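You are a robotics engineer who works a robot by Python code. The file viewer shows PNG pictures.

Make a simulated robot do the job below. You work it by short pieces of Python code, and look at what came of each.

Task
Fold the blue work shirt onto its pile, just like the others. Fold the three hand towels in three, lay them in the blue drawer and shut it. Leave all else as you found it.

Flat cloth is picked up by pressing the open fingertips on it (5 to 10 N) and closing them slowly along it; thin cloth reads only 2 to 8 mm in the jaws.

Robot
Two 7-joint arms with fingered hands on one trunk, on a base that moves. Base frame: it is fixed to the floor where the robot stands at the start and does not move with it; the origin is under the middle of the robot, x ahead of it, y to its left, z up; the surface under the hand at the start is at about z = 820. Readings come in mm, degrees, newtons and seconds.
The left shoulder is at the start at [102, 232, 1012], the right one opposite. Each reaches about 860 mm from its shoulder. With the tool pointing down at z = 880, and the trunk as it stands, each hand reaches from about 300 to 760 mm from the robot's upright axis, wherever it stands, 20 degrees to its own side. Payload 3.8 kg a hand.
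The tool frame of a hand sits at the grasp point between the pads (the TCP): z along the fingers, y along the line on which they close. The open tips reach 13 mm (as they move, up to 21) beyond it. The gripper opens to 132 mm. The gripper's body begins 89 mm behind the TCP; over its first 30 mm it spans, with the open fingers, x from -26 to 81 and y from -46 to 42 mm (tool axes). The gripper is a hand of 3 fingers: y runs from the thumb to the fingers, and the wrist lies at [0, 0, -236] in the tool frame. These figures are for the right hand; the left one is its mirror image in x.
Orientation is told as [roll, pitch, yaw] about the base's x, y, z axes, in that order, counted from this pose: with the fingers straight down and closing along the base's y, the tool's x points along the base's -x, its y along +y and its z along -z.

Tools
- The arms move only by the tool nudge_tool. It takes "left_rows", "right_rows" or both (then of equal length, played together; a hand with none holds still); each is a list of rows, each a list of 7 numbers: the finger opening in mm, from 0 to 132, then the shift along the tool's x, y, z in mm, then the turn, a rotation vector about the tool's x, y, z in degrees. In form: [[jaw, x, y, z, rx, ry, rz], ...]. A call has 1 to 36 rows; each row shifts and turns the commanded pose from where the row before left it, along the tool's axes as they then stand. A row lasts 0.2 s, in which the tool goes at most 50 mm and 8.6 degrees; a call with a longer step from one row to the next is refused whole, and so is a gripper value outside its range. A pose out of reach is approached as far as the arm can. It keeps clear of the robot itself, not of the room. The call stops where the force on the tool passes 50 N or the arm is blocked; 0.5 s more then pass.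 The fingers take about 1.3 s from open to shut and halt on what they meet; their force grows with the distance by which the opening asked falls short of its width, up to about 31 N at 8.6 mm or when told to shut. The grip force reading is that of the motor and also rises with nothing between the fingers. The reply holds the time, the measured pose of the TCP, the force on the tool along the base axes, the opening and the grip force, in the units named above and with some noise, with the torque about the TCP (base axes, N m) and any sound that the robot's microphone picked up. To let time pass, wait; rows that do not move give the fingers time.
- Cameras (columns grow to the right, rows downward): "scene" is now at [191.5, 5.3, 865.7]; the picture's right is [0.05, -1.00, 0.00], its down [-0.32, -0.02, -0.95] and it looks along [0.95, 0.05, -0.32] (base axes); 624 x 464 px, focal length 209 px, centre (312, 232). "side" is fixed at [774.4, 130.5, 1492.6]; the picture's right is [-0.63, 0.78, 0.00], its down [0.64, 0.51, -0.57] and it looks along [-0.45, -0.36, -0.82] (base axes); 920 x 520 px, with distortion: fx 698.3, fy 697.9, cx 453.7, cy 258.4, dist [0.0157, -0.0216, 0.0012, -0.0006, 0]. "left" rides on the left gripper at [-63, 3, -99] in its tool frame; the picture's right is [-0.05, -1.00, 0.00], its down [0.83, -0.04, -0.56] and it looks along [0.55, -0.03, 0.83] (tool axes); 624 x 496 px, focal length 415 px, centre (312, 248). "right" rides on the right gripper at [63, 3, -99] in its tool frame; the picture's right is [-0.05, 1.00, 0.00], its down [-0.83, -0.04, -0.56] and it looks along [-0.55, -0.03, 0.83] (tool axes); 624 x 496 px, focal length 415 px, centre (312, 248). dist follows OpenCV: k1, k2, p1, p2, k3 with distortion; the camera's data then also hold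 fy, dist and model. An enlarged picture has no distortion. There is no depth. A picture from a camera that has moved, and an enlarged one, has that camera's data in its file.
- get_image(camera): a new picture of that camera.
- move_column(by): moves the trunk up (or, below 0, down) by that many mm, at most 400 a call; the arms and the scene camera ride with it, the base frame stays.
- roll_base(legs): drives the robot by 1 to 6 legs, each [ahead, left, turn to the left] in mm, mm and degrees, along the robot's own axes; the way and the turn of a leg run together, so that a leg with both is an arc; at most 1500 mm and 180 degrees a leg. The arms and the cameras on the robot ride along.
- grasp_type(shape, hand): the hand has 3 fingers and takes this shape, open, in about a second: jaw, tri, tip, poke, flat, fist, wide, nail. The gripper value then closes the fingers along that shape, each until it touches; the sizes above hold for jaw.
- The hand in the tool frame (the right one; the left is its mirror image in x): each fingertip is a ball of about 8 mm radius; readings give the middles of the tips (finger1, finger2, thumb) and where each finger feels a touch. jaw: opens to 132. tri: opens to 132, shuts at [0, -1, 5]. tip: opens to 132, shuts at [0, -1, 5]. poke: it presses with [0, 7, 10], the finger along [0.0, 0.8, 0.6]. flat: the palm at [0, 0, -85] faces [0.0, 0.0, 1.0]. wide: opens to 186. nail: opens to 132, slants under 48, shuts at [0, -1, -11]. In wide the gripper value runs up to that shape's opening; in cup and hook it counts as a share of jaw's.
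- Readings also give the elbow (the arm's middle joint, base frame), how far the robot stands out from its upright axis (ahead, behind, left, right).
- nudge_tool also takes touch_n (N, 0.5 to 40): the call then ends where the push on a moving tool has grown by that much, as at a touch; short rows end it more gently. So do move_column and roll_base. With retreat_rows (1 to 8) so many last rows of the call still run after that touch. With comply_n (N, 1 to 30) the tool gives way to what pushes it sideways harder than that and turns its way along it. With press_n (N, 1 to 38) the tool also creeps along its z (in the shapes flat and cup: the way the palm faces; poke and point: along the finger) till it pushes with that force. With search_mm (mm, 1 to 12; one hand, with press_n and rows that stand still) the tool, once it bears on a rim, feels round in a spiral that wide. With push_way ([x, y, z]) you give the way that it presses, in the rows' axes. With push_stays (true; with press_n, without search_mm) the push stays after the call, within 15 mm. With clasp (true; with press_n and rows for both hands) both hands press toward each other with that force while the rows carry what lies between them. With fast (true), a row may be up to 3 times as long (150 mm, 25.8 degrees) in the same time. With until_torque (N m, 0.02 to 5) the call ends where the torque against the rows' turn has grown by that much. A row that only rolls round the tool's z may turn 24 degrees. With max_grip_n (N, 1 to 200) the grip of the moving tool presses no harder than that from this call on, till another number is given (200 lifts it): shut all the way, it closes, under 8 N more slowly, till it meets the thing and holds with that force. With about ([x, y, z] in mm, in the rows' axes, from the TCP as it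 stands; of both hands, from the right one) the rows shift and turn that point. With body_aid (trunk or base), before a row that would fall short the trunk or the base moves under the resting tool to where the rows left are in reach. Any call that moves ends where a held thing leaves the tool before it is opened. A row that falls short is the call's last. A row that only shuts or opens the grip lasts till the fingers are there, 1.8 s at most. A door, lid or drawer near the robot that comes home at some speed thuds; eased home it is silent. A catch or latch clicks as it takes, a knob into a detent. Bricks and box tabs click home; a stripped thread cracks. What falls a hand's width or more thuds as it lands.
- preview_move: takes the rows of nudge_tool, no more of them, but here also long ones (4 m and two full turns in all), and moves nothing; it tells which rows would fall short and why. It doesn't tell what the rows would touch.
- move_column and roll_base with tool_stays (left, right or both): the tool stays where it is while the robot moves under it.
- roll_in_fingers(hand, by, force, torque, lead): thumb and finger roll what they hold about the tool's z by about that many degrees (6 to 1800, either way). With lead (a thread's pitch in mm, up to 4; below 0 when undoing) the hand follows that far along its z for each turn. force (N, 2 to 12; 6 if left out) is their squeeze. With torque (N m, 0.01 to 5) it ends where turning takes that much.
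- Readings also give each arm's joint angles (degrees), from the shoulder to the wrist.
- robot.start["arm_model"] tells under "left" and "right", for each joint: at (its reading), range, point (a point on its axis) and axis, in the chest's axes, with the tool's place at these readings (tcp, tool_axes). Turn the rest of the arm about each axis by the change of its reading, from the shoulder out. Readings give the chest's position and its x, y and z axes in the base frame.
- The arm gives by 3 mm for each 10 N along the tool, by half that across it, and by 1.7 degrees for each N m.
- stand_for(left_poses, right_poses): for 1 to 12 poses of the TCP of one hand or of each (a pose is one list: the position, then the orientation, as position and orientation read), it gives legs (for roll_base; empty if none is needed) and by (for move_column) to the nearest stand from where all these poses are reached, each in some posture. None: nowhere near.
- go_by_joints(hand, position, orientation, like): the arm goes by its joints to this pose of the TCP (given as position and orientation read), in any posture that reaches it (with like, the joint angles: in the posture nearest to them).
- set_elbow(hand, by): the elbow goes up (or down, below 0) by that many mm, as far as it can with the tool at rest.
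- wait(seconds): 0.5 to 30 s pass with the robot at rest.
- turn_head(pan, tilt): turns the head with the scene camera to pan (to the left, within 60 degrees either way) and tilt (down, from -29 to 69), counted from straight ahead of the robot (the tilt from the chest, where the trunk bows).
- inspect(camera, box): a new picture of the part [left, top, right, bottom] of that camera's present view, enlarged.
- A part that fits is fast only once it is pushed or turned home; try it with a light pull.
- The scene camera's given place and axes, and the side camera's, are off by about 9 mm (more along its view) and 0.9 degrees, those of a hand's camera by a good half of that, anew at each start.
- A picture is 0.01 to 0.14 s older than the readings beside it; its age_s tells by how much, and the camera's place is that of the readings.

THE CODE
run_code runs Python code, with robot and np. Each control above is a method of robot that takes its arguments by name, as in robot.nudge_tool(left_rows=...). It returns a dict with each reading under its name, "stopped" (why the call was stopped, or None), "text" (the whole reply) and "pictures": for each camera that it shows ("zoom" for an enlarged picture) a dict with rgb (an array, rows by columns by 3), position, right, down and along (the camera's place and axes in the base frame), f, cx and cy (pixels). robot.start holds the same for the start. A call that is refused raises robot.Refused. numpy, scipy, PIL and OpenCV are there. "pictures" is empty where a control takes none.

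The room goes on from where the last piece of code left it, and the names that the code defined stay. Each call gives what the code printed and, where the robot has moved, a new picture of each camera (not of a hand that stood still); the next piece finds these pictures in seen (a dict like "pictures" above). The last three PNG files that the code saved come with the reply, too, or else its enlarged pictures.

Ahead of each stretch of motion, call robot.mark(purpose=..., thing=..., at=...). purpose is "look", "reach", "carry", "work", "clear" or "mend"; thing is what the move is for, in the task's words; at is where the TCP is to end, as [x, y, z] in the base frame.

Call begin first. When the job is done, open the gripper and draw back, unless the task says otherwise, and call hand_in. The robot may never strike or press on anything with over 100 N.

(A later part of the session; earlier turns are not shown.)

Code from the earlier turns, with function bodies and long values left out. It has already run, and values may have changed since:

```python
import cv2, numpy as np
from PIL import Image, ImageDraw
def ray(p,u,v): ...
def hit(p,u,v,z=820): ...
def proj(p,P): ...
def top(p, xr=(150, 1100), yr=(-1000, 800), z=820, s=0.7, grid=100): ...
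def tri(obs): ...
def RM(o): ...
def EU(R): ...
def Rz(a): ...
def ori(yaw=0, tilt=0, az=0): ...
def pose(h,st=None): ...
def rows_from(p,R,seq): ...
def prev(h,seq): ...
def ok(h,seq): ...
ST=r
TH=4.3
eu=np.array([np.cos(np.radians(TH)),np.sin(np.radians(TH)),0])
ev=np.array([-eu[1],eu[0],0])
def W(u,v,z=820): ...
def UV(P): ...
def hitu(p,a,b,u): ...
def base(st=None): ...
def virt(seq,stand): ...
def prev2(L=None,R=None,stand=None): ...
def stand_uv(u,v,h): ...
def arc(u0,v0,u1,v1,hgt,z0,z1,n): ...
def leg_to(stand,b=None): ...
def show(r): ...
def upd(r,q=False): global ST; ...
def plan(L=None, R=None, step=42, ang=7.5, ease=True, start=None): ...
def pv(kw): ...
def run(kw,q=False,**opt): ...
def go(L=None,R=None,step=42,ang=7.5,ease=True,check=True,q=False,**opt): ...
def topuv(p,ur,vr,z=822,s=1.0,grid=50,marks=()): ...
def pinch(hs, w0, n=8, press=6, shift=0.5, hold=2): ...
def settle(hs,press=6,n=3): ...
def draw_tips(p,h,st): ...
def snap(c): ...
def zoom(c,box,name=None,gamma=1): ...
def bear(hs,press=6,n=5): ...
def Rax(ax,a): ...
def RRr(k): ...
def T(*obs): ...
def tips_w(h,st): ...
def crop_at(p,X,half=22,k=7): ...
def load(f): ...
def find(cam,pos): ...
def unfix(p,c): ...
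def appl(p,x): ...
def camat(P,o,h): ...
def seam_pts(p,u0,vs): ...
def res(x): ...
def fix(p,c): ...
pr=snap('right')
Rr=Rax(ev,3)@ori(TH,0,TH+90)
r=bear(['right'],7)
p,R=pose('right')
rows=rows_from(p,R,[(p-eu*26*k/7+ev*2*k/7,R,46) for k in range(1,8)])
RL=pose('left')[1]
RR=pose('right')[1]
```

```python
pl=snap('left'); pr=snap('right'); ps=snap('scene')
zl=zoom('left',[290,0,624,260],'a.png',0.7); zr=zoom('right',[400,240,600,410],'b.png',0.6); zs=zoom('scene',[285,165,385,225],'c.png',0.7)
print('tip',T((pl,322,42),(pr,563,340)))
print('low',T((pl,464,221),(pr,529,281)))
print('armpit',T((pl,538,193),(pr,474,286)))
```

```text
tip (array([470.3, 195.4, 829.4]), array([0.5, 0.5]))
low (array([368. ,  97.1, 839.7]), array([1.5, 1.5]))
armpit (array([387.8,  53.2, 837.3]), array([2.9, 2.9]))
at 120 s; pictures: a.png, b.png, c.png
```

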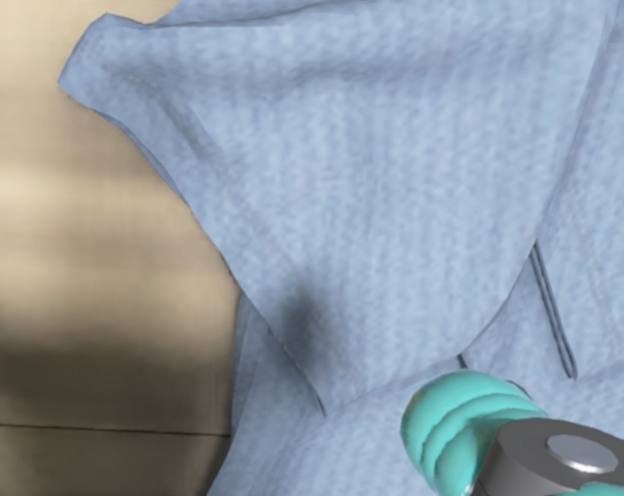

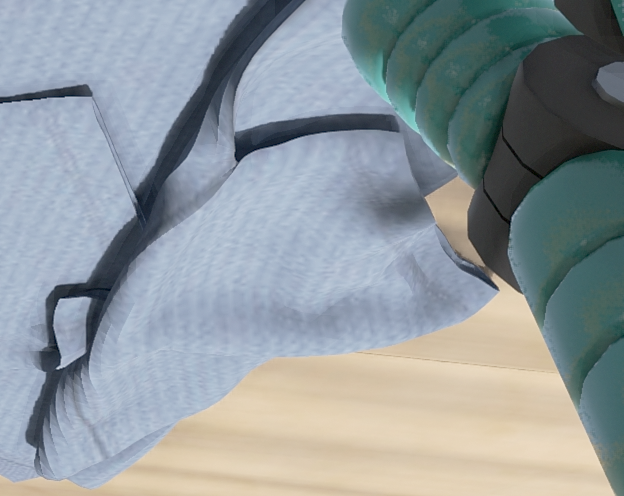

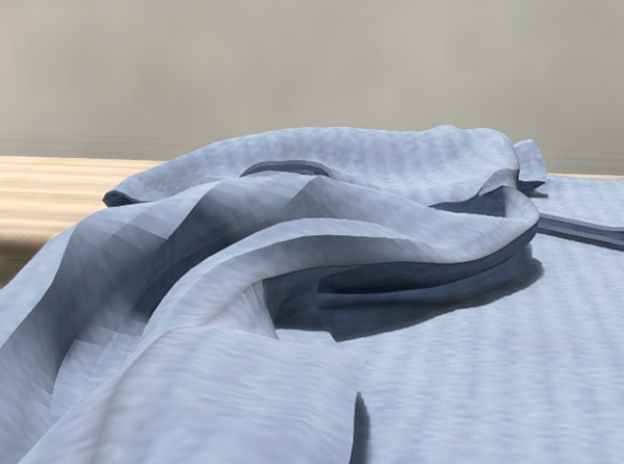

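```python
def tcp_for(R,tipW,tool_pt): return np.array(tipW)-R@np.array(tool_pt)
nin=0.69*eu-0.72*ev; nin/=np.linalg.norm(nin)
Rs=ori(TH+44,35,TH-46)
cuff=W(430,157,829.5)
P0=tcp_for(Rs,cuff-16*nin,[0,24,4.7])
robot.mark(purpose="mend",thing="blue work shirt",at=list(P0))
go(L=[(P0+[0,0,70]-10*nin,Rs,34),(P0+[0,0,25]-4*nin,Rs,32),(P0+[0,0,1],Rs,32)],step=24)
print(ST['left_fingertips'],[UV(x) for x in tips_w('left',ST)])
zoom('scene',[255,150,385,225],'c.png',0.7)
```

```text
left uv [431.9 157.2 848.4] xyz [686.9, 18.1, 848.4] o [-34.9, 0.1, 48.4] F [0.0, 0.4, 0.8] open 33.4 g 0.0
right uv [ 171.6 -119.5 1006.5] xyz [448.1, -277.3, 1006.5] o [-2.7, -13.1, 15.2] F [-0.3, -0.2, -0.4] open 109.8 g 0.1
t 122.4 base [43.5, -126.8, -8.2] stopped None ["left joints allow a turn about the tool's z of: [180.0, -150.0]"]
[[-12.6, 24.5, 4.9], [12.0, 24.1, 5.3], [0.0, -25.0, 4.3]] [array([428.9, 178.3, 830.3]), array([411.6, 160.8, 830.3]), array([447.9, 140.7, 859.2])]
at 122 s; pictures: scene, left, side, c.png
```

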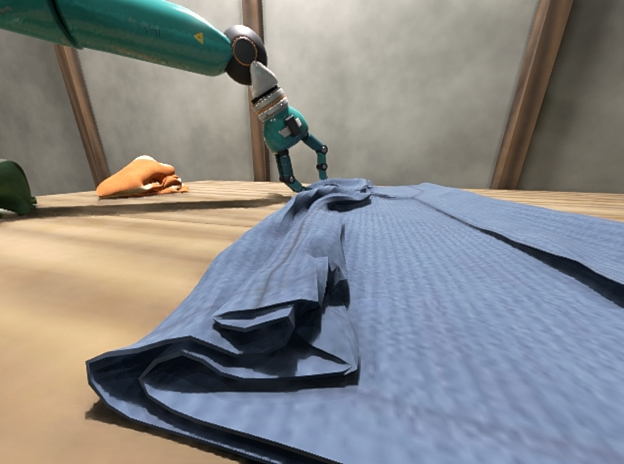

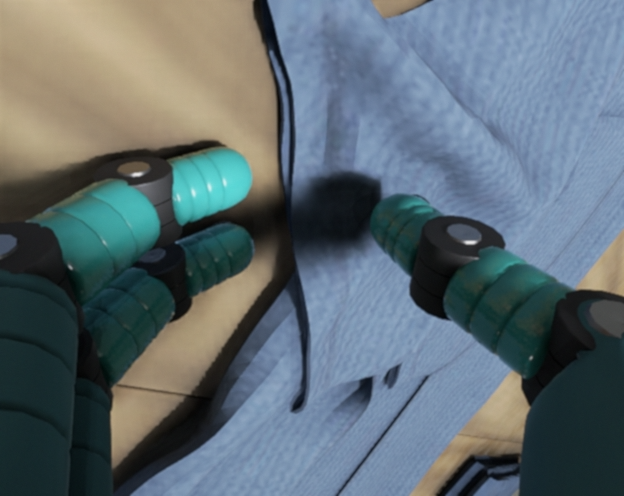

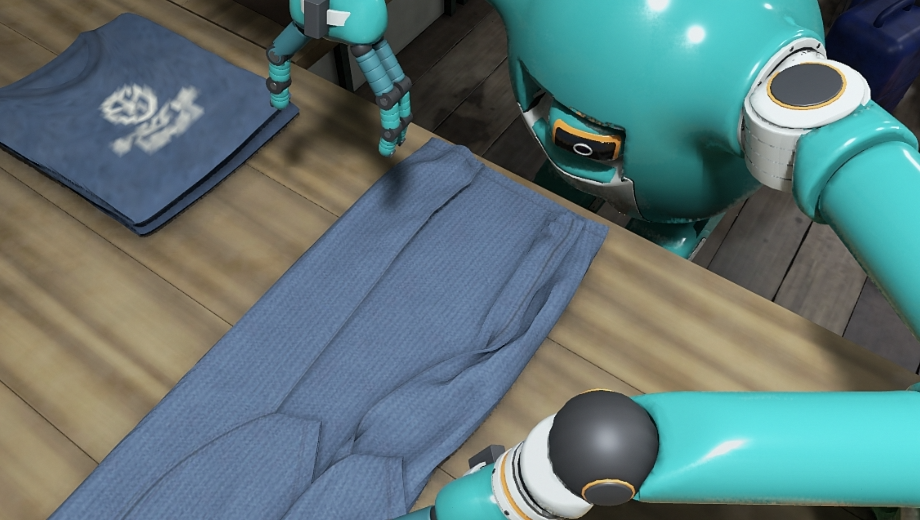

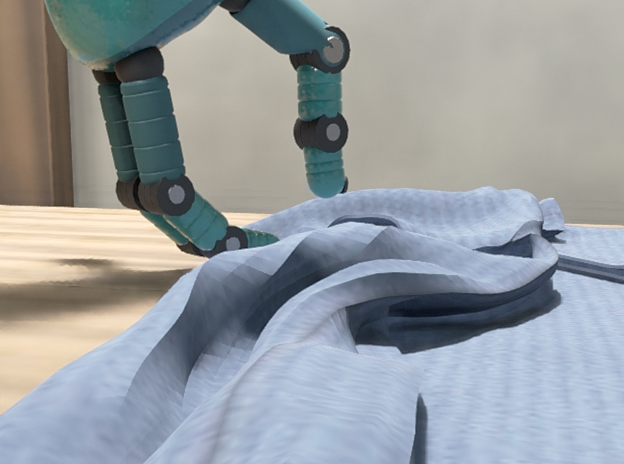

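```python
p2=snap('left')
for px in [(291,150),(292,205),(297,265)]:
    print(px,[ (z,proj(pl,hit(p2,*px,z))[:2].round(0).tolist(),UV(hit(p2,*px,z))[:2].tolist()) for z in (828,834,840,846)])
im=Image.fromarray(pl['rgb']).resize((1248,992),Image.LANCZOS); d=ImageDraw.Draw(im)
for px in [(291,150),(292,205),(297,265)]:
    for z,c in zip((828,834,840,846),('red','yellow','lime','white')):
        q=2*proj(pl,hit(p2,*px,z)); d.ellipse([q[0]-3,q[1]-3,q[0]+3,q[1]+3],outline=c)
im.crop((600,50,1000,480)).resize((800,860)).save('a.png')
```

```text
(291, 150) [(828, [372.0, 91.0], [445.5, 163.5]), (834, [365.0, 93.0], [444.7, 168.1]), (840, [358.0, 94.0], [443.9, 172.8]), (846, [351.0, 96.0], [443.1, 177.4])]
(292, 205) [(828, [391.0, 114.0], [432.9, 150.2]), (834, [384.0, 114.0], [432.9, 155.6]), (840, [376.0, 115.0], [432.9, 161.1]), (846, [368.0, 116.0], [432.9, 166.6])]
(297, 265) [(828, [418.0, 141.0], [417.1, 131.1]), (834, [409.0, 141.0], [418.1, 137.8]), (840, [401.0, 140.0], [419.1, 144.4]), (846, [392.0, 140.0], [420.0, 151.1])]
at 122 s; pictures: a.png
```

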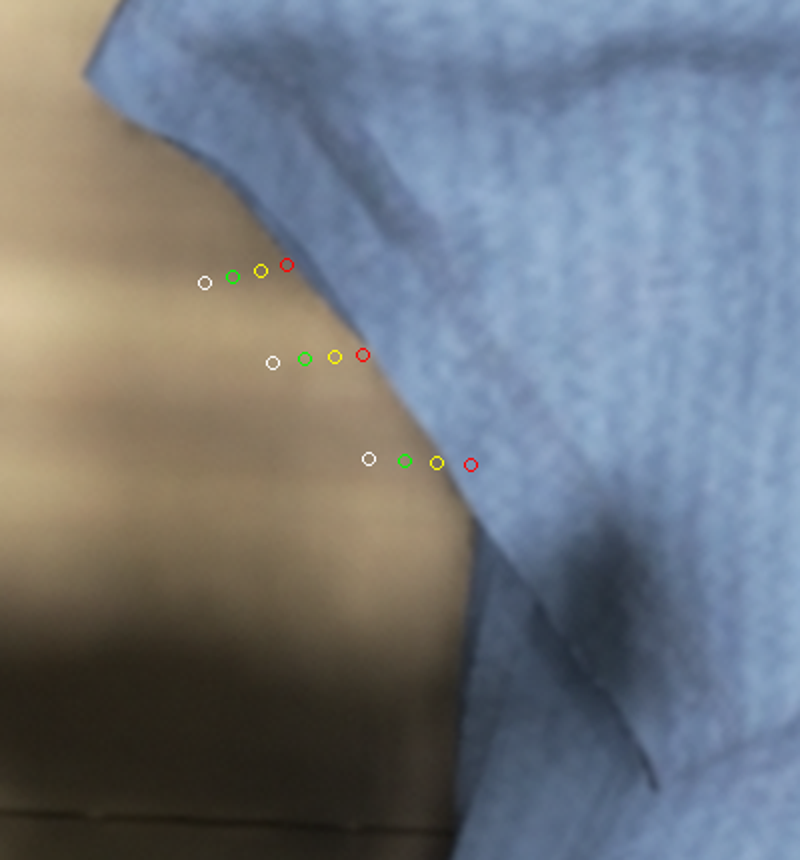

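```python
p,R=pose('left'); robot.mark(purpose="mend",thing="blue work shirt",at=list(p+26*nin))
seq=[(p+[0,0,-1.5]+6*nin,R,32),(p+[0,0,-2]+14*nin,R,32),(p+[0,0,-2]+22*nin,R,32),(p+[0,0,-4]+24*nin,R,24),(p+[0,0,-6]+25*nin,R,16),(p+[0,0,-8]+26*nin,R,8),(p+[0,0,-9]+26*nin,R,0),(p+[0,0,-9]+26*nin,R,0),(p+[0,0,-9]+26*nin,R,0)]
r=run({'left_rows':rows_from(p,R,seq)}); print(r['left_fingertips'])
zoom('scene',[255,150,385,225],'c.png',0.7)
```

```text
left uv [450.8 139.3 838.3] xyz [707.1, 1.7, 838.3] o [-34.9, 0.1, 48.4] F [-1.0, -0.6, 0.9] open 0.0 g 5.5
right uv [ 171.5 -119.5 1006.5] xyz [448.0, -277.3, 1006.5] o [-2.7, -13.1, 15.2] F [0.7, 0.4, -0.3] open 109.8 g 0.0
t 124.6 base [43.5, -126.8, -8.2] stopped None ["left joints allow a turn about the tool's z of: [190.0, -150.0]"]
[[-12.3, 4.2, 6.2], [11.9, 6.6, 7.2], [0.2, -8.4, 6.5]]
at 125 s; pictures: scene, left, side, c.png
```

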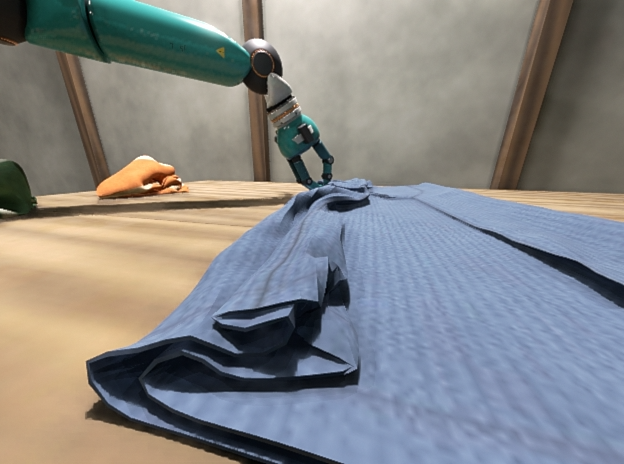

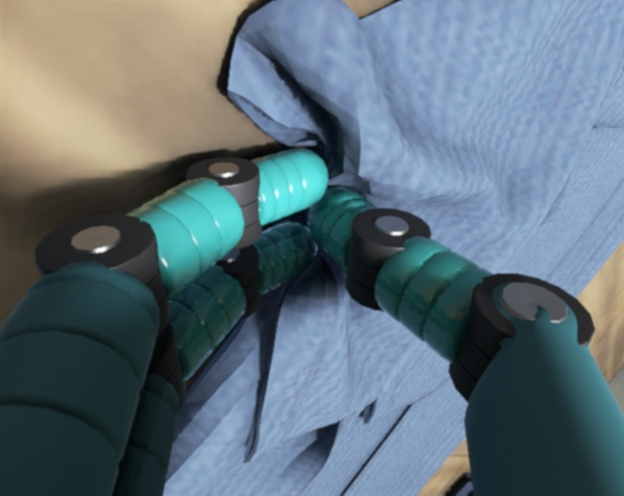

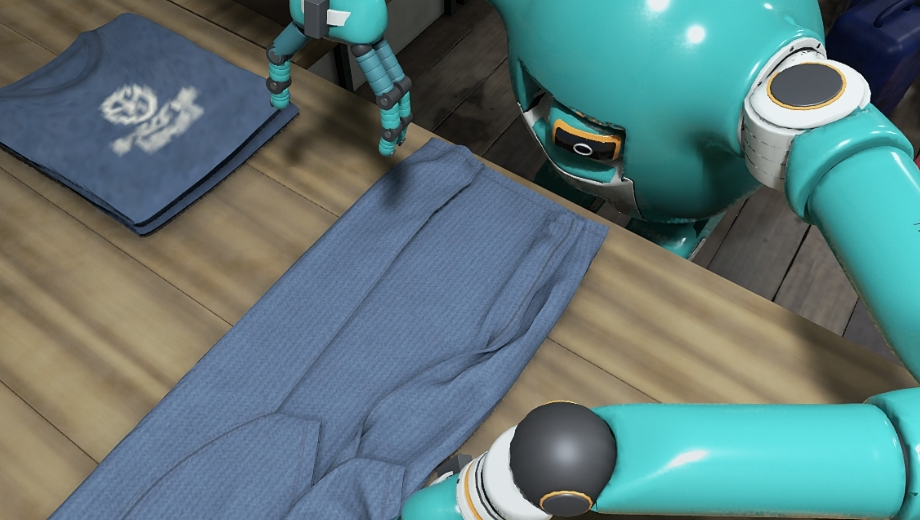

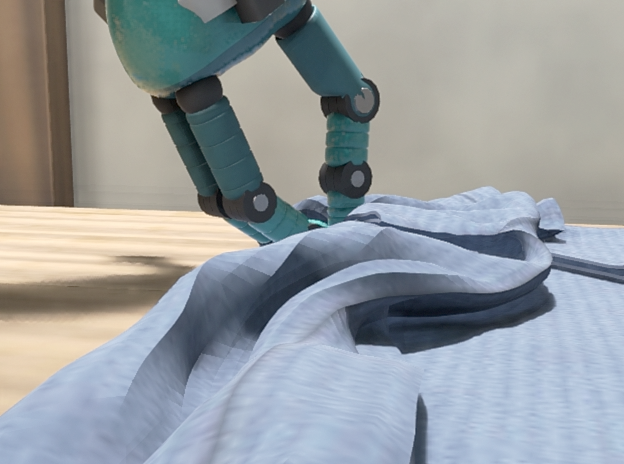

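```python
p,R=pose('left'); robot.mark(purpose="mend",thing="blue work shirt",at=list(p+[0,0,30]))
go(L=[(p+[0,0,30],R,0)],step=10); print(ST['left_fingertips'])
zs=zoom('scene',[255,150,385,225],'c.png',0.7)
```

```text
left uv [450.  139.4 866.8] xyz [706.3, 1.7, 866.8] o [-34.8, 0.1, 48.5] F [-0.3, 0.3, -0.1] open 0.0 g 31.0
right uv [ 171.7 -119.4 1006.5] xyz [448.2, -277.2, 1006.5] o [-2.7, -13.1, 15.2] F [-0.4, 0.6, -0.2] open 109.8 g 0.1
t 125.7 base [43.5, -126.8, -8.2] stopped None ["left joints allow a turn about the tool's z of: [180.0, -150.0]"]
[[-12.4, -7.8, 0.9], [12.2, -9.7, -0.1], [0.6, 9.5, -3.2]]
at 126 s; pictures: scene, left, side, c.png
```

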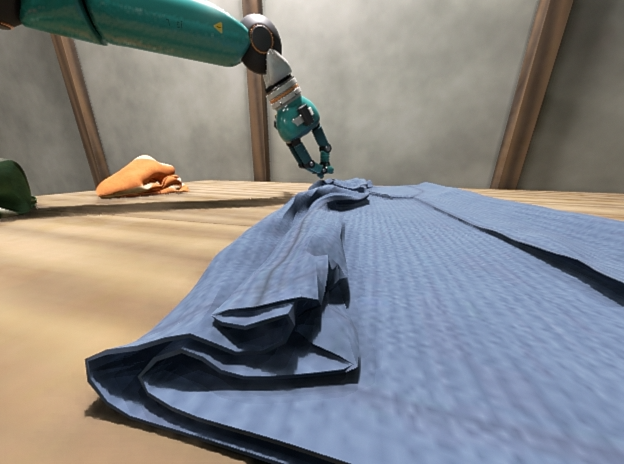

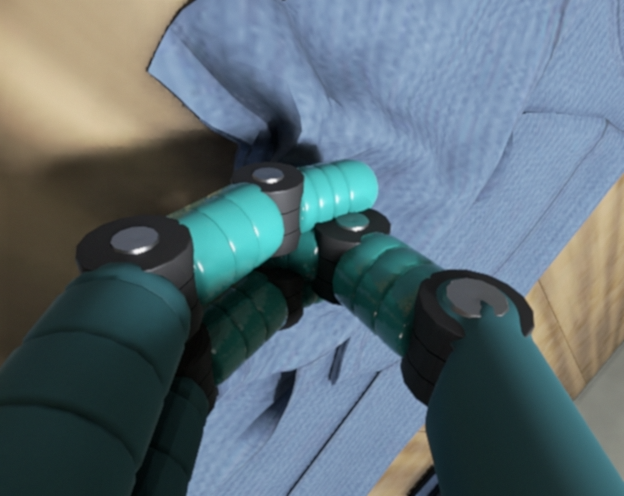

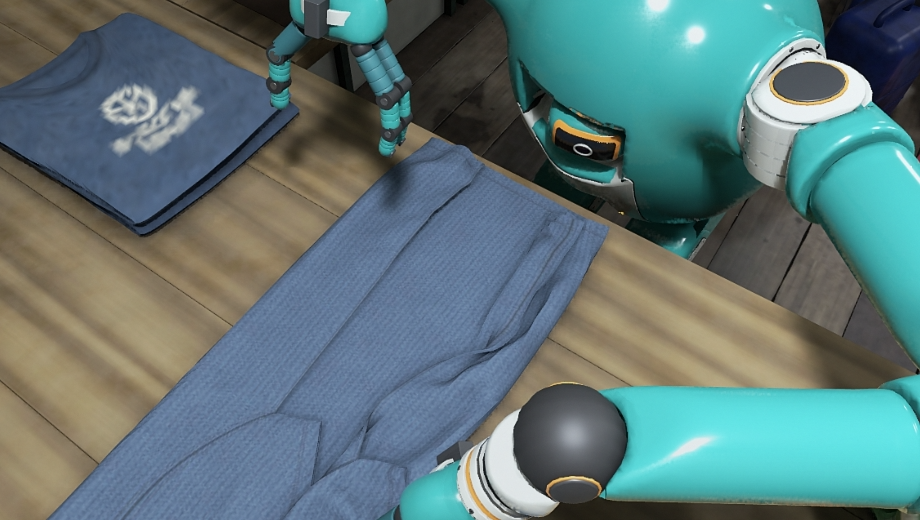

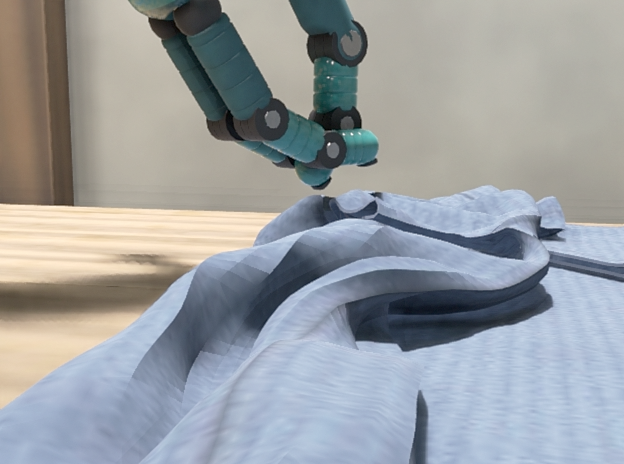

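```python
robot.mark(purpose="mend",thing="blue work shirt",at=list(W(478,160,880)))
go(L=[(W(462,150,890),ori(TH+65,18,TH-46),40),(W(478,160,882),ori(TH+90),56),(W(478,160,880),ori(TH+90),56)],step=24)
pl=snap('left'); topuv(pl,(380,600),(40,260),z=832,s=3,grid=20).save('a.png')
zr=zoom('right',[400,240,600,410],'b.png',0.6)
zs=zoom('scene',[255,150,385,225],'c.png',0.7)
```

```text
left uv [479.2 159.6 881.1] xyz [733.9, 24.1, 881.1] o [0.1, 0.0, 94.1] F [0.9, -0.7, -0.2] open 52.5 g 0.1
right uv [ 171.6 -119.3 1006.5] xyz [448.1, -277.1, 1006.5] o [-2.7, -13.1, 15.2] F [-0.4, -0.3, -0.4] open 109.8 g 0.0
t 128.0 base [43.5, -126.8, -8.2] stopped None ["left joints allow a turn about the tool's z of: [210.0, -130.0]"]
at 128 s; pictures: scene, left, side, a.png, b.png, c.png
```

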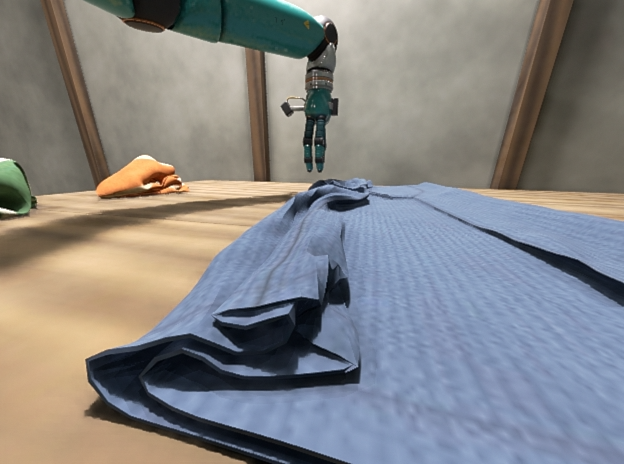

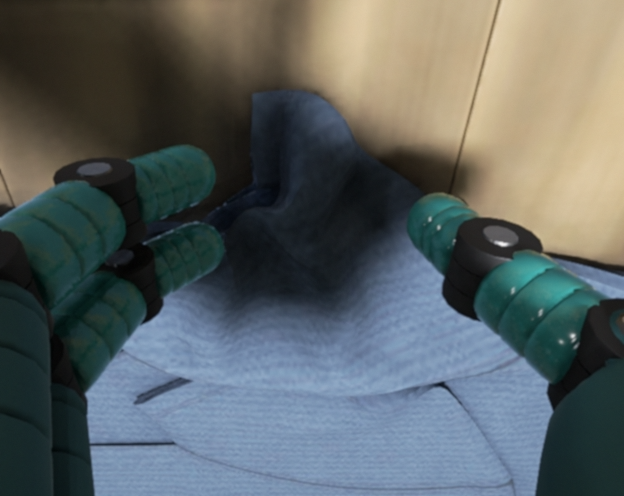

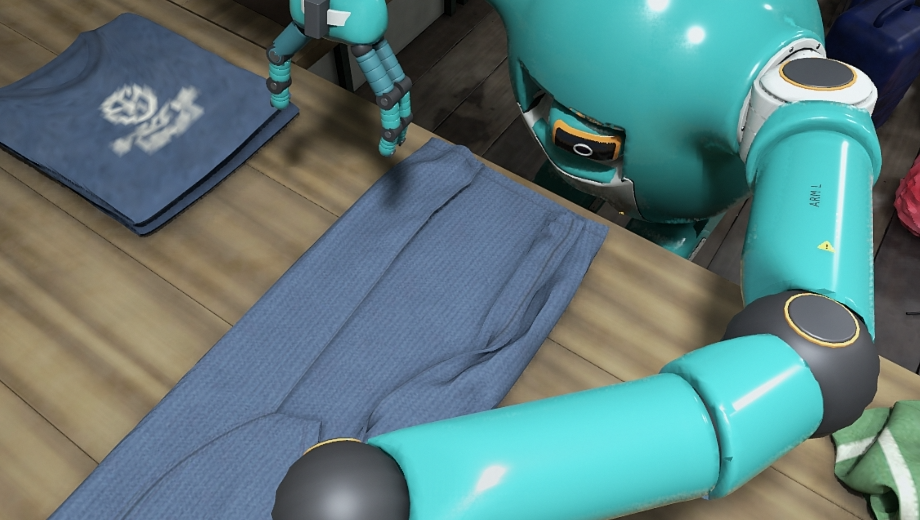

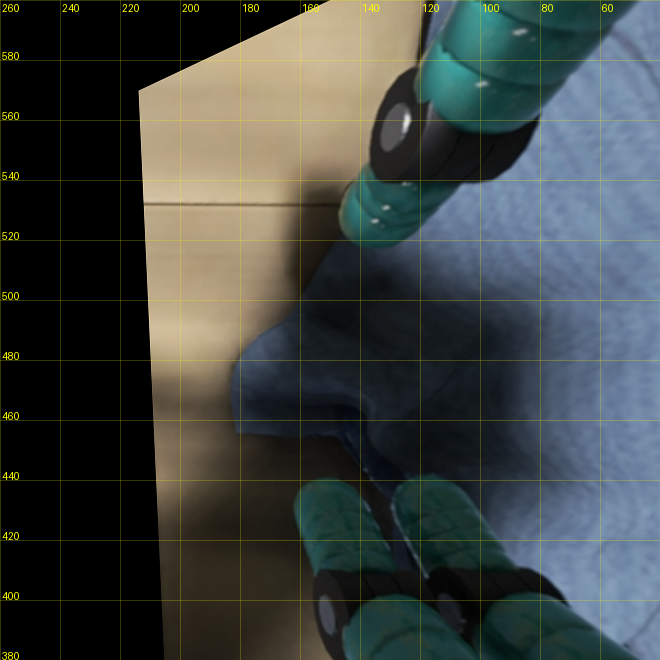

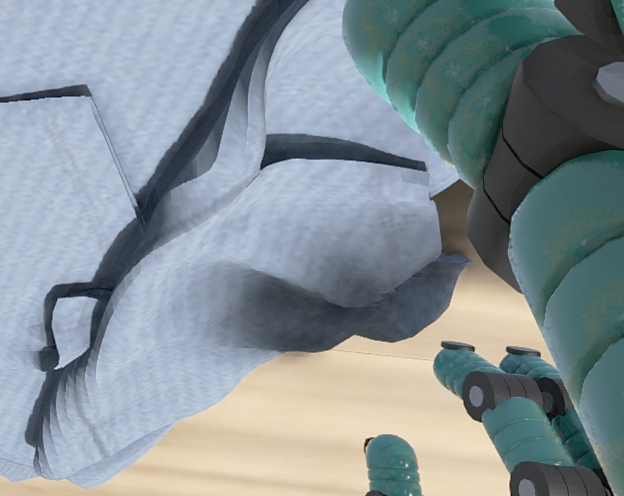

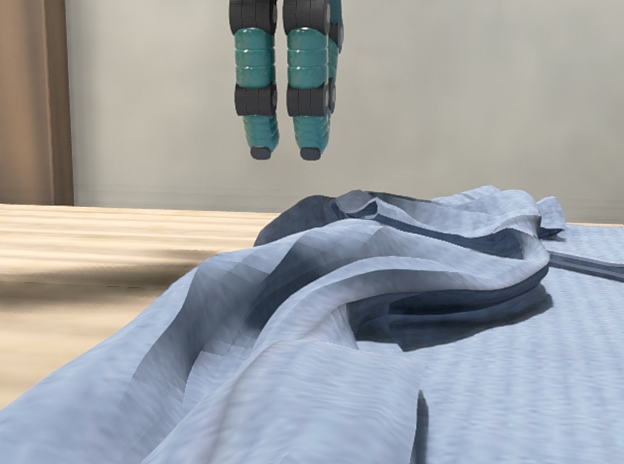

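```python
robot.mark(purpose="mend",thing="blue work shirt",at=list(W(480,151,834)))
Rq=ori(TH+90)
go(L=[(W(480,151,860),Rq,60),(W(480,151,837),Rq,60)],step=20,q=True)
bear(['left'],4,3)
r=pinch({'left':1},60,n=9,press=4,shift=0.0,hold=3); print(r['left_fingertips'])
zr=zoom('right',[400,240,600,410],'b.png',0.6)
```

```text
left uv [479.6 153.1 834. ] xyz [734.8, 17.6, 834.0] o [0.2, 0.1, 94.5] F [0.8, 0.6, 4.2] open 59.4 g 0.0
right uv [ 171.4 -119.5 1006.5] xyz [447.9, -277.3, 1006.5] o [-2.7, -13.1, 15.2] F [-0.3, 0.5, -0.3] open 109.8 g 0.1
t 130.1 base [43.5, -126.8, -8.2] stopped None ["left joints allow a turn about the tool's z of: [210.0, -130.0]"]
left uv [478.6 150.8 832. ] xyz [733.9, 15.3, 832.0] o [0.0, 0.1, 94.5] F [0.8, 0.4, 4.1] open 7.6 g 31.2
right uv [ 171.4 -119.5 1006.5] xyz [447.9, -277.3, 1006.5] o [-2.7, -13.1, 15.2] F [-0.2, -0.6, -0.2] open 109.8 g 0.0
t 135.6 base [43.5, -126.8, -8.2] stopped None ["left joints allow a turn about the tool's z of: [210.0, -130.0]"]
[[-12.4, 7.1, 3.1], [12.6, 6.6, 3.3], [0.0, -5.9, 1.3]]
at 136 s; pictures: scene, left, side, b.png
```

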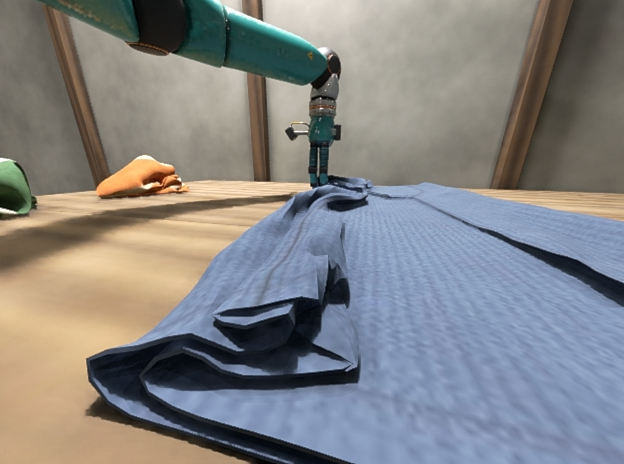

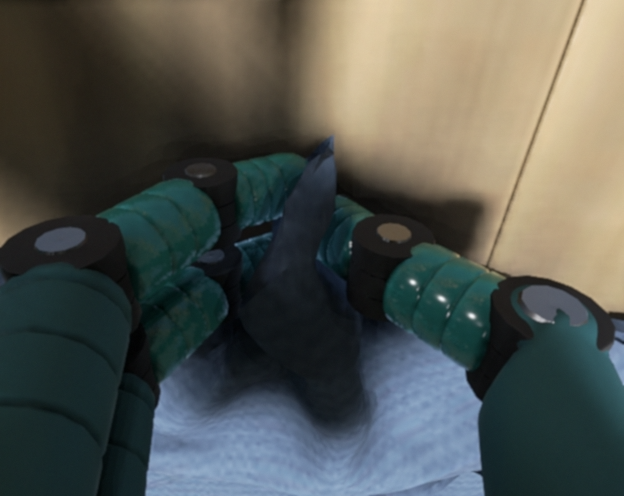

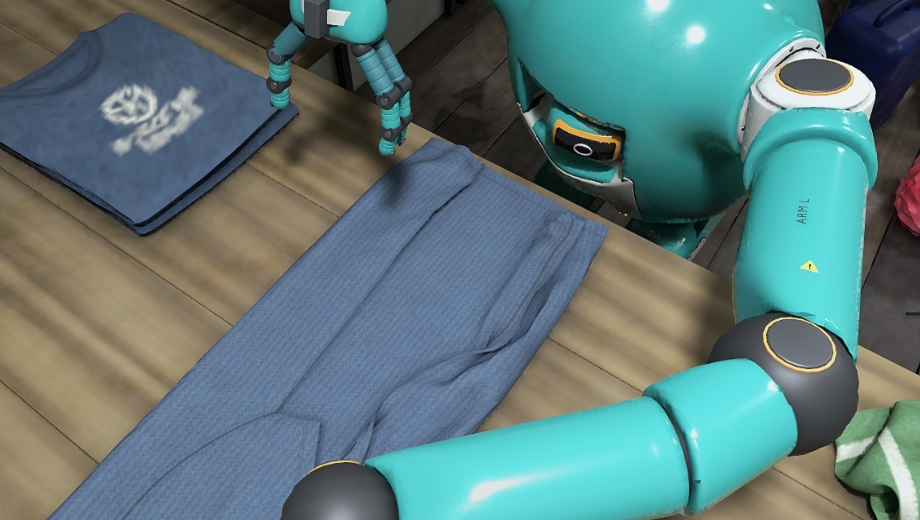

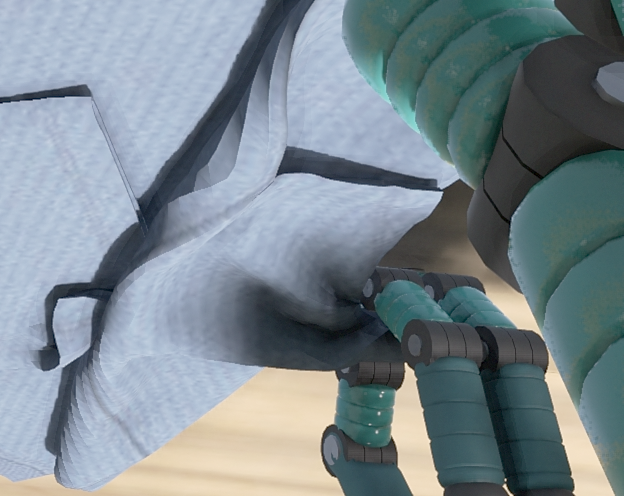

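```python
robot.mark(purpose="work",thing="blue work shirt",at=list(W(508,-55,852)))
go(L=[(W(485,148,880),ori(TH+90,4,TH),0),(W(495,120,945),ori(TH+88,14,TH),0),(W(503,50,960),ori(TH+85,20,TH),0),(W(507,-20,915),ori(TH+80,22,TH),0),(W(508,-55,855),ori(TH+78,22,TH),0)],step=26)
topuv(snap('right'),(200,760),(-250,300),z=828,s=1.4).save('a.png')
topuv(snap('side'),(-60,620),(-300,400),z=828,s=1.3).save('b.png')
zoom('scene',[280,140,460,230],'c.png',0.8)
```

```text
left uv [508.  -55.3 854.8] xyz [778.7, -188.1, 854.8] o [-21.8, -4.5, 83.3] F [-0.3, -0.2, 0.6] open 7.3 g 30.9
right uv [ 171.8 -119.9 1006.6] xyz [448.3, -277.7, 1006.6] o [-2.7, -13.1, 15.2] F [-0.9, -0.3, 0.9] open 109.8 g 0.1
t 138.9 base [43.5, -126.8, -8.2] stopped None ["left joints allow a turn about the tool's z of: [220.0, -120.0]"]
at 139 s; pictures: scene, left, side, a.png, b.png, c.png
```

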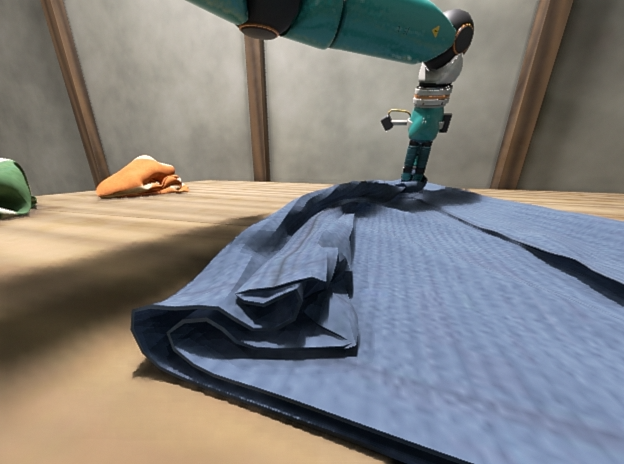

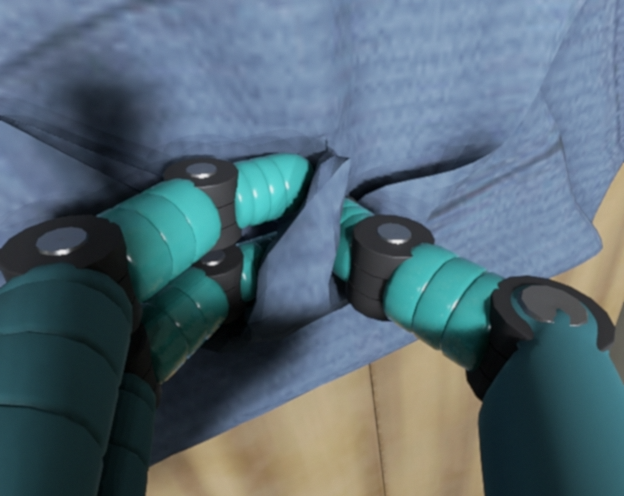

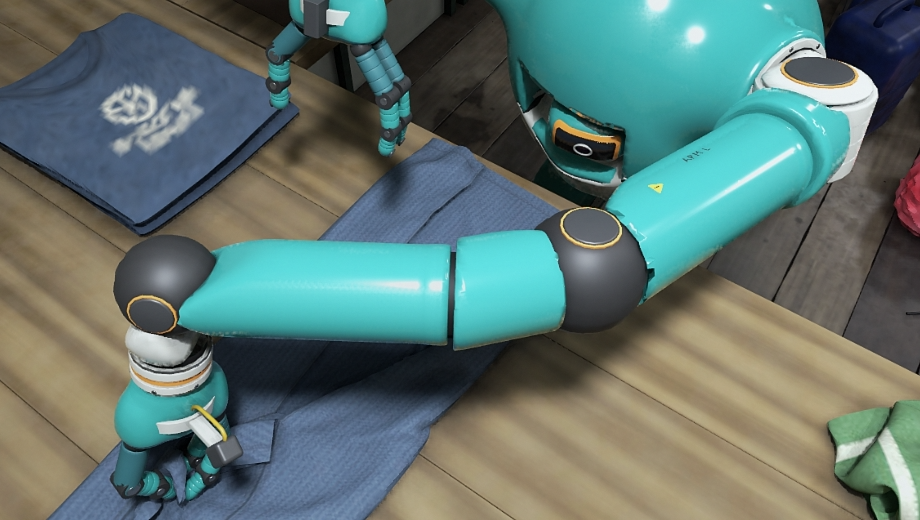

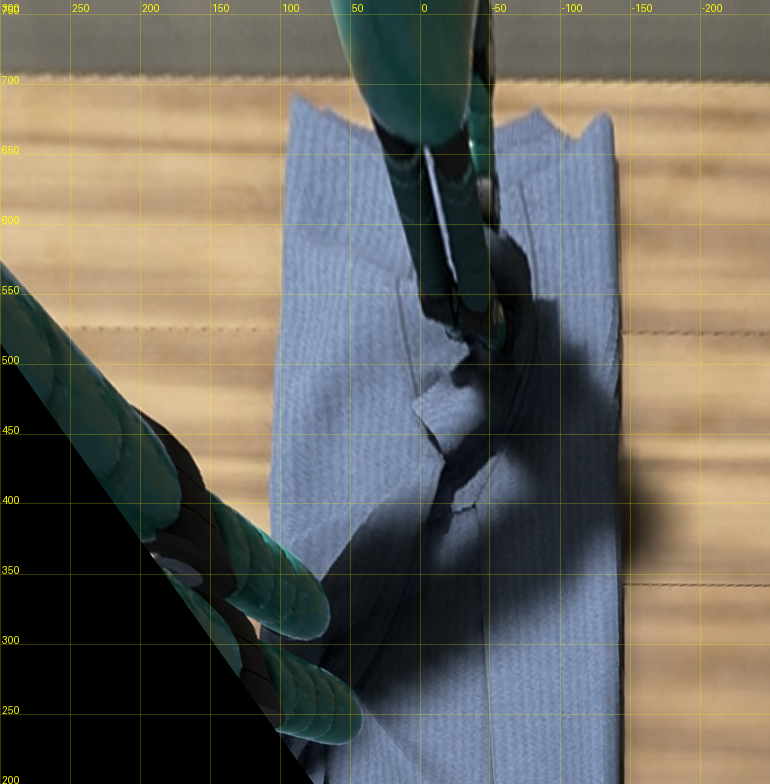

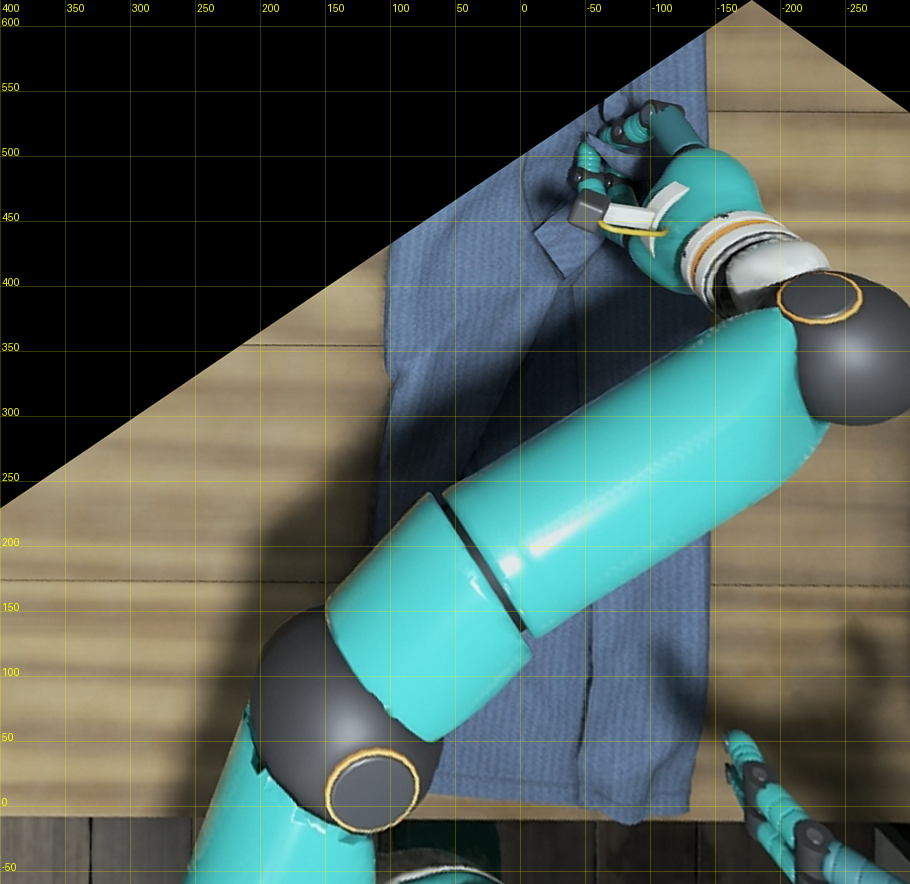

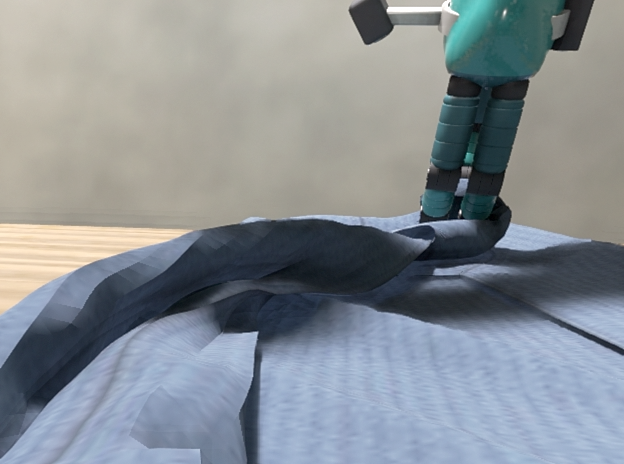

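```python
robot.mark(purpose="mend",thing="blue work shirt",at=list(W(495,-2,852)))
go(L=[(W(500,-30,856),ori(TH+80,17,TH),0),(W(494,-2,853),ori(TH+82,13,TH),0)],step=12)
topuv(snap('right'),(200,760),(-250,300),z=828,s=1.4).save('a.png')
topuv(snap('side'),(-60,620),(-300,400),z=828,s=1.3).save('b.png')
zoom('scene',[280,140,460,230],'c.png',0.8)
```

```text
left uv [494.6  -0.9 851.5] xyz [761.3, -134.8, 851.5] o [-12.9, -1.9, 86.4] F [0.2, -0.2, 0.4] open 7.3 g 31.0
right uv [ 171.8 -119.9 1006.6] xyz [448.3, -277.7, 1006.6] o [-2.7, -13.1, 15.2] F [-0.4, 0.2, 0.1] open 109.8 g 0.0
t 140.3 base [43.5, -126.8, -8.2] stopped None ["left joints allow a turn about the tool's z of: [210.0, -120.0]"]
at 140 s; pictures: scene, left, side, a.png, b.png, c.png
```

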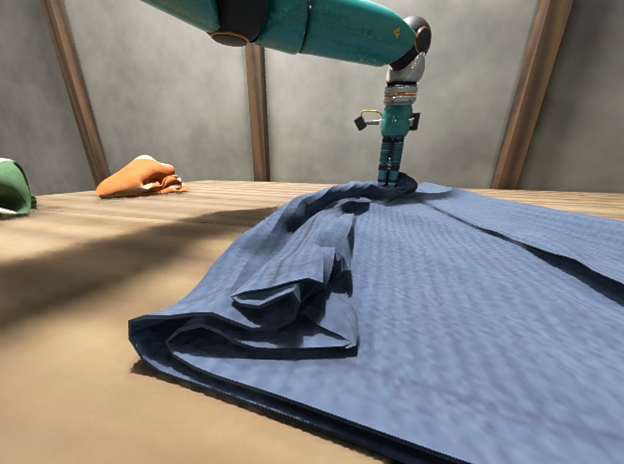

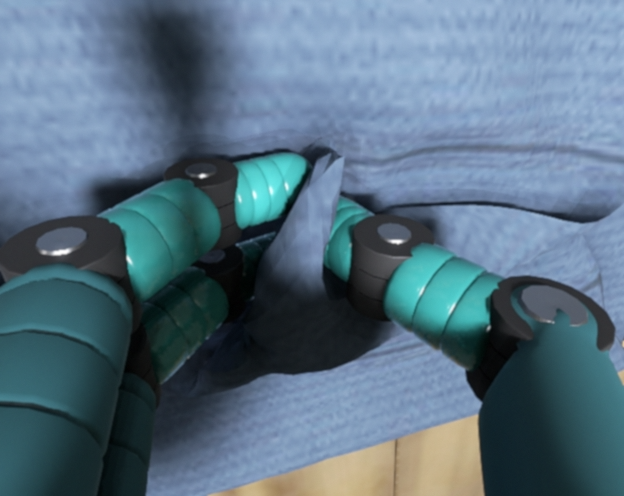

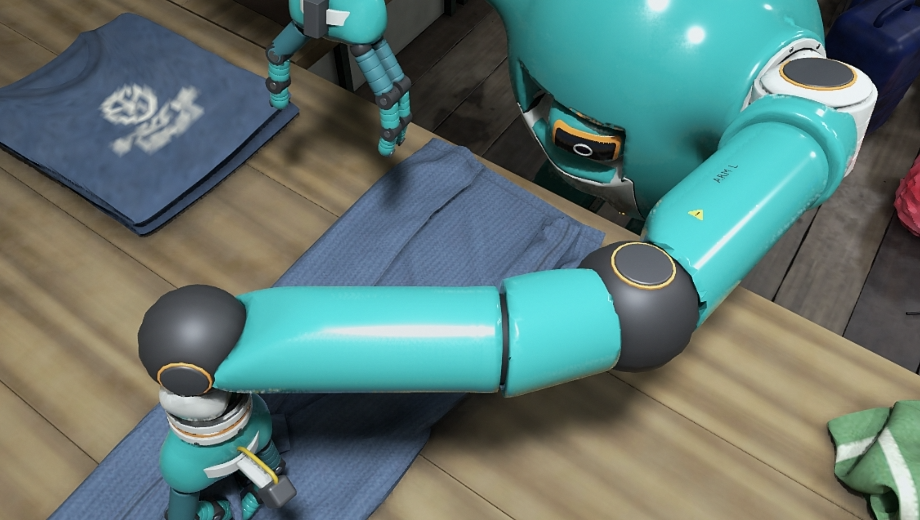

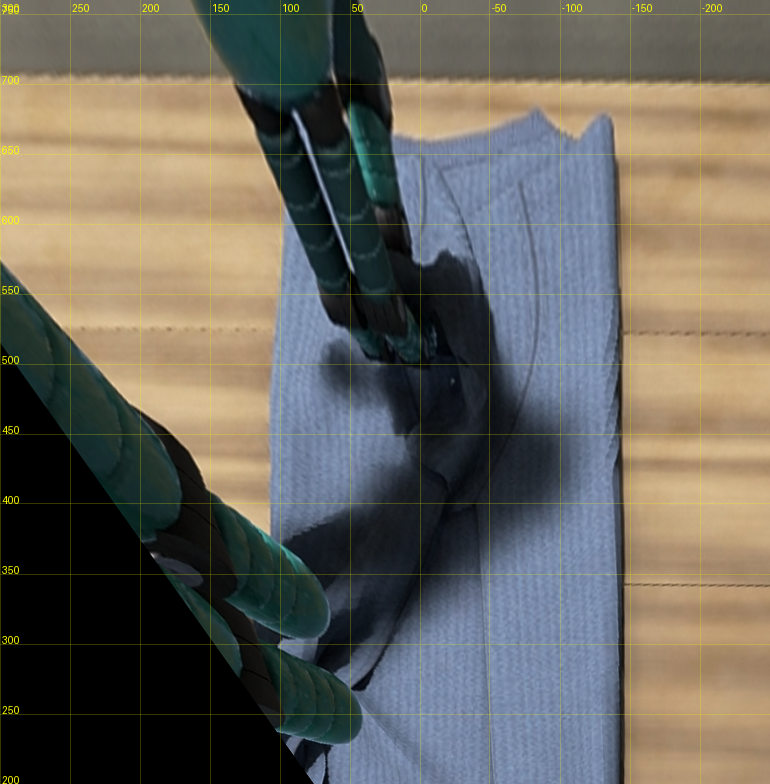

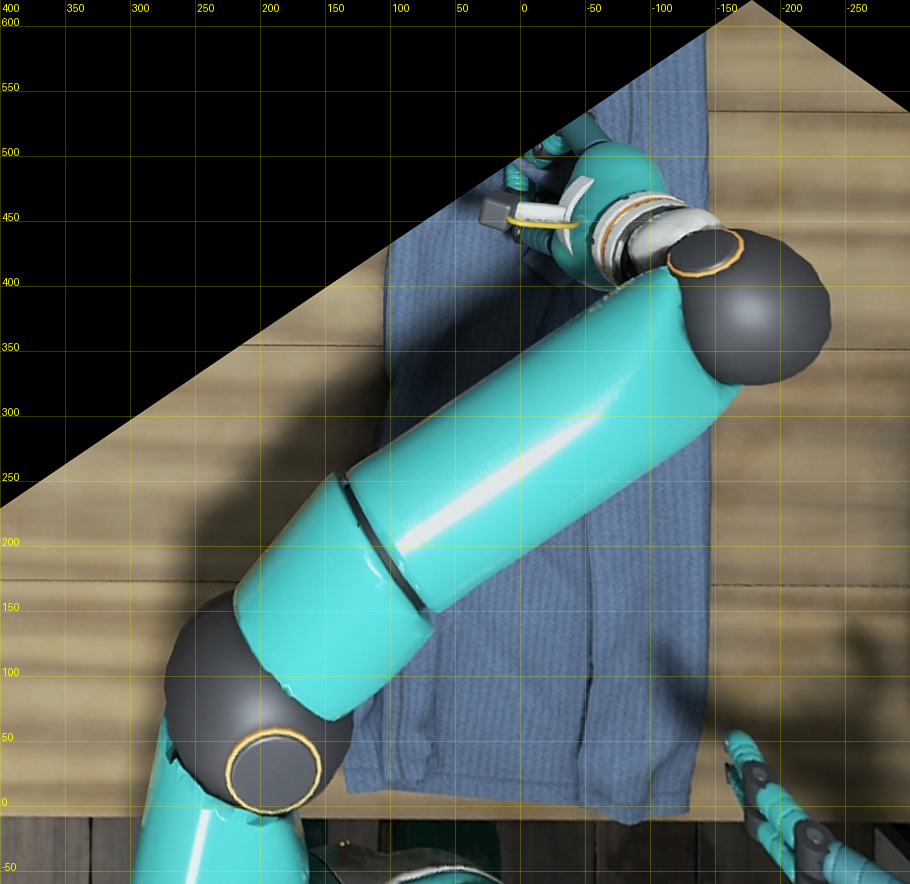

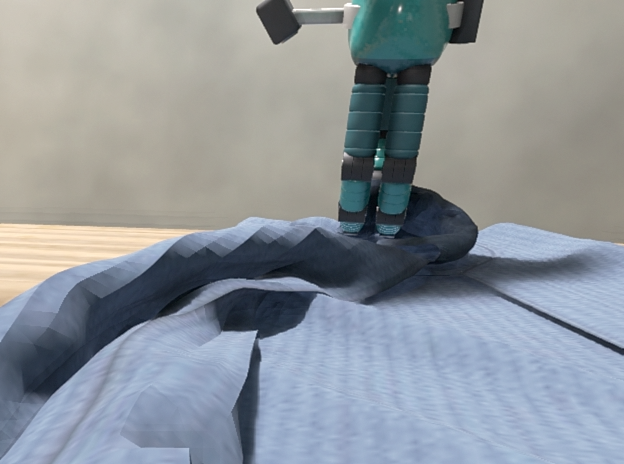

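```python
robot.mark(purpose="mend",thing="blue work shirt",at=list(W(485,238,925)))
go(L=[(W(490,65,930),ori(TH+85,13,TH),0),(W(486,155,968),ori(TH+88,14,TH),0),(W(484,245,925),ori(TH+90,8,TH),0)],step=28)
topuv(snap('right'),(200,760),(-250,300),z=828,s=1.4).save('a.png')
topuv(snap('side'),(-60,620),(-300,400),z=828,s=1.3).save('b.png')
zoom('scene',[230,120,460,250],'c.png',0.8)
```

```text
left uv [485.  244.8 924.8] xyz [733.3, 109.5, 924.8] o [-7.8, -0.2, 94.2] F [0.3, 0.0, -0.8] open 7.3 g 31.3
right uv [ 171.9 -120.1 1006.6] xyz [448.4, -277.9, 1006.6] o [-2.7, -13.1, 15.2] F [0.2, 0.0, -0.2] open 109.8 g 0.0
t 143.0 base [43.5, -126.8, -8.2] stopped None ["left joints allow a turn about the tool's z of: [210.0, -130.0]"]
at 144 s; pictures: scene, left, side, a.png, b.png, c.png
```

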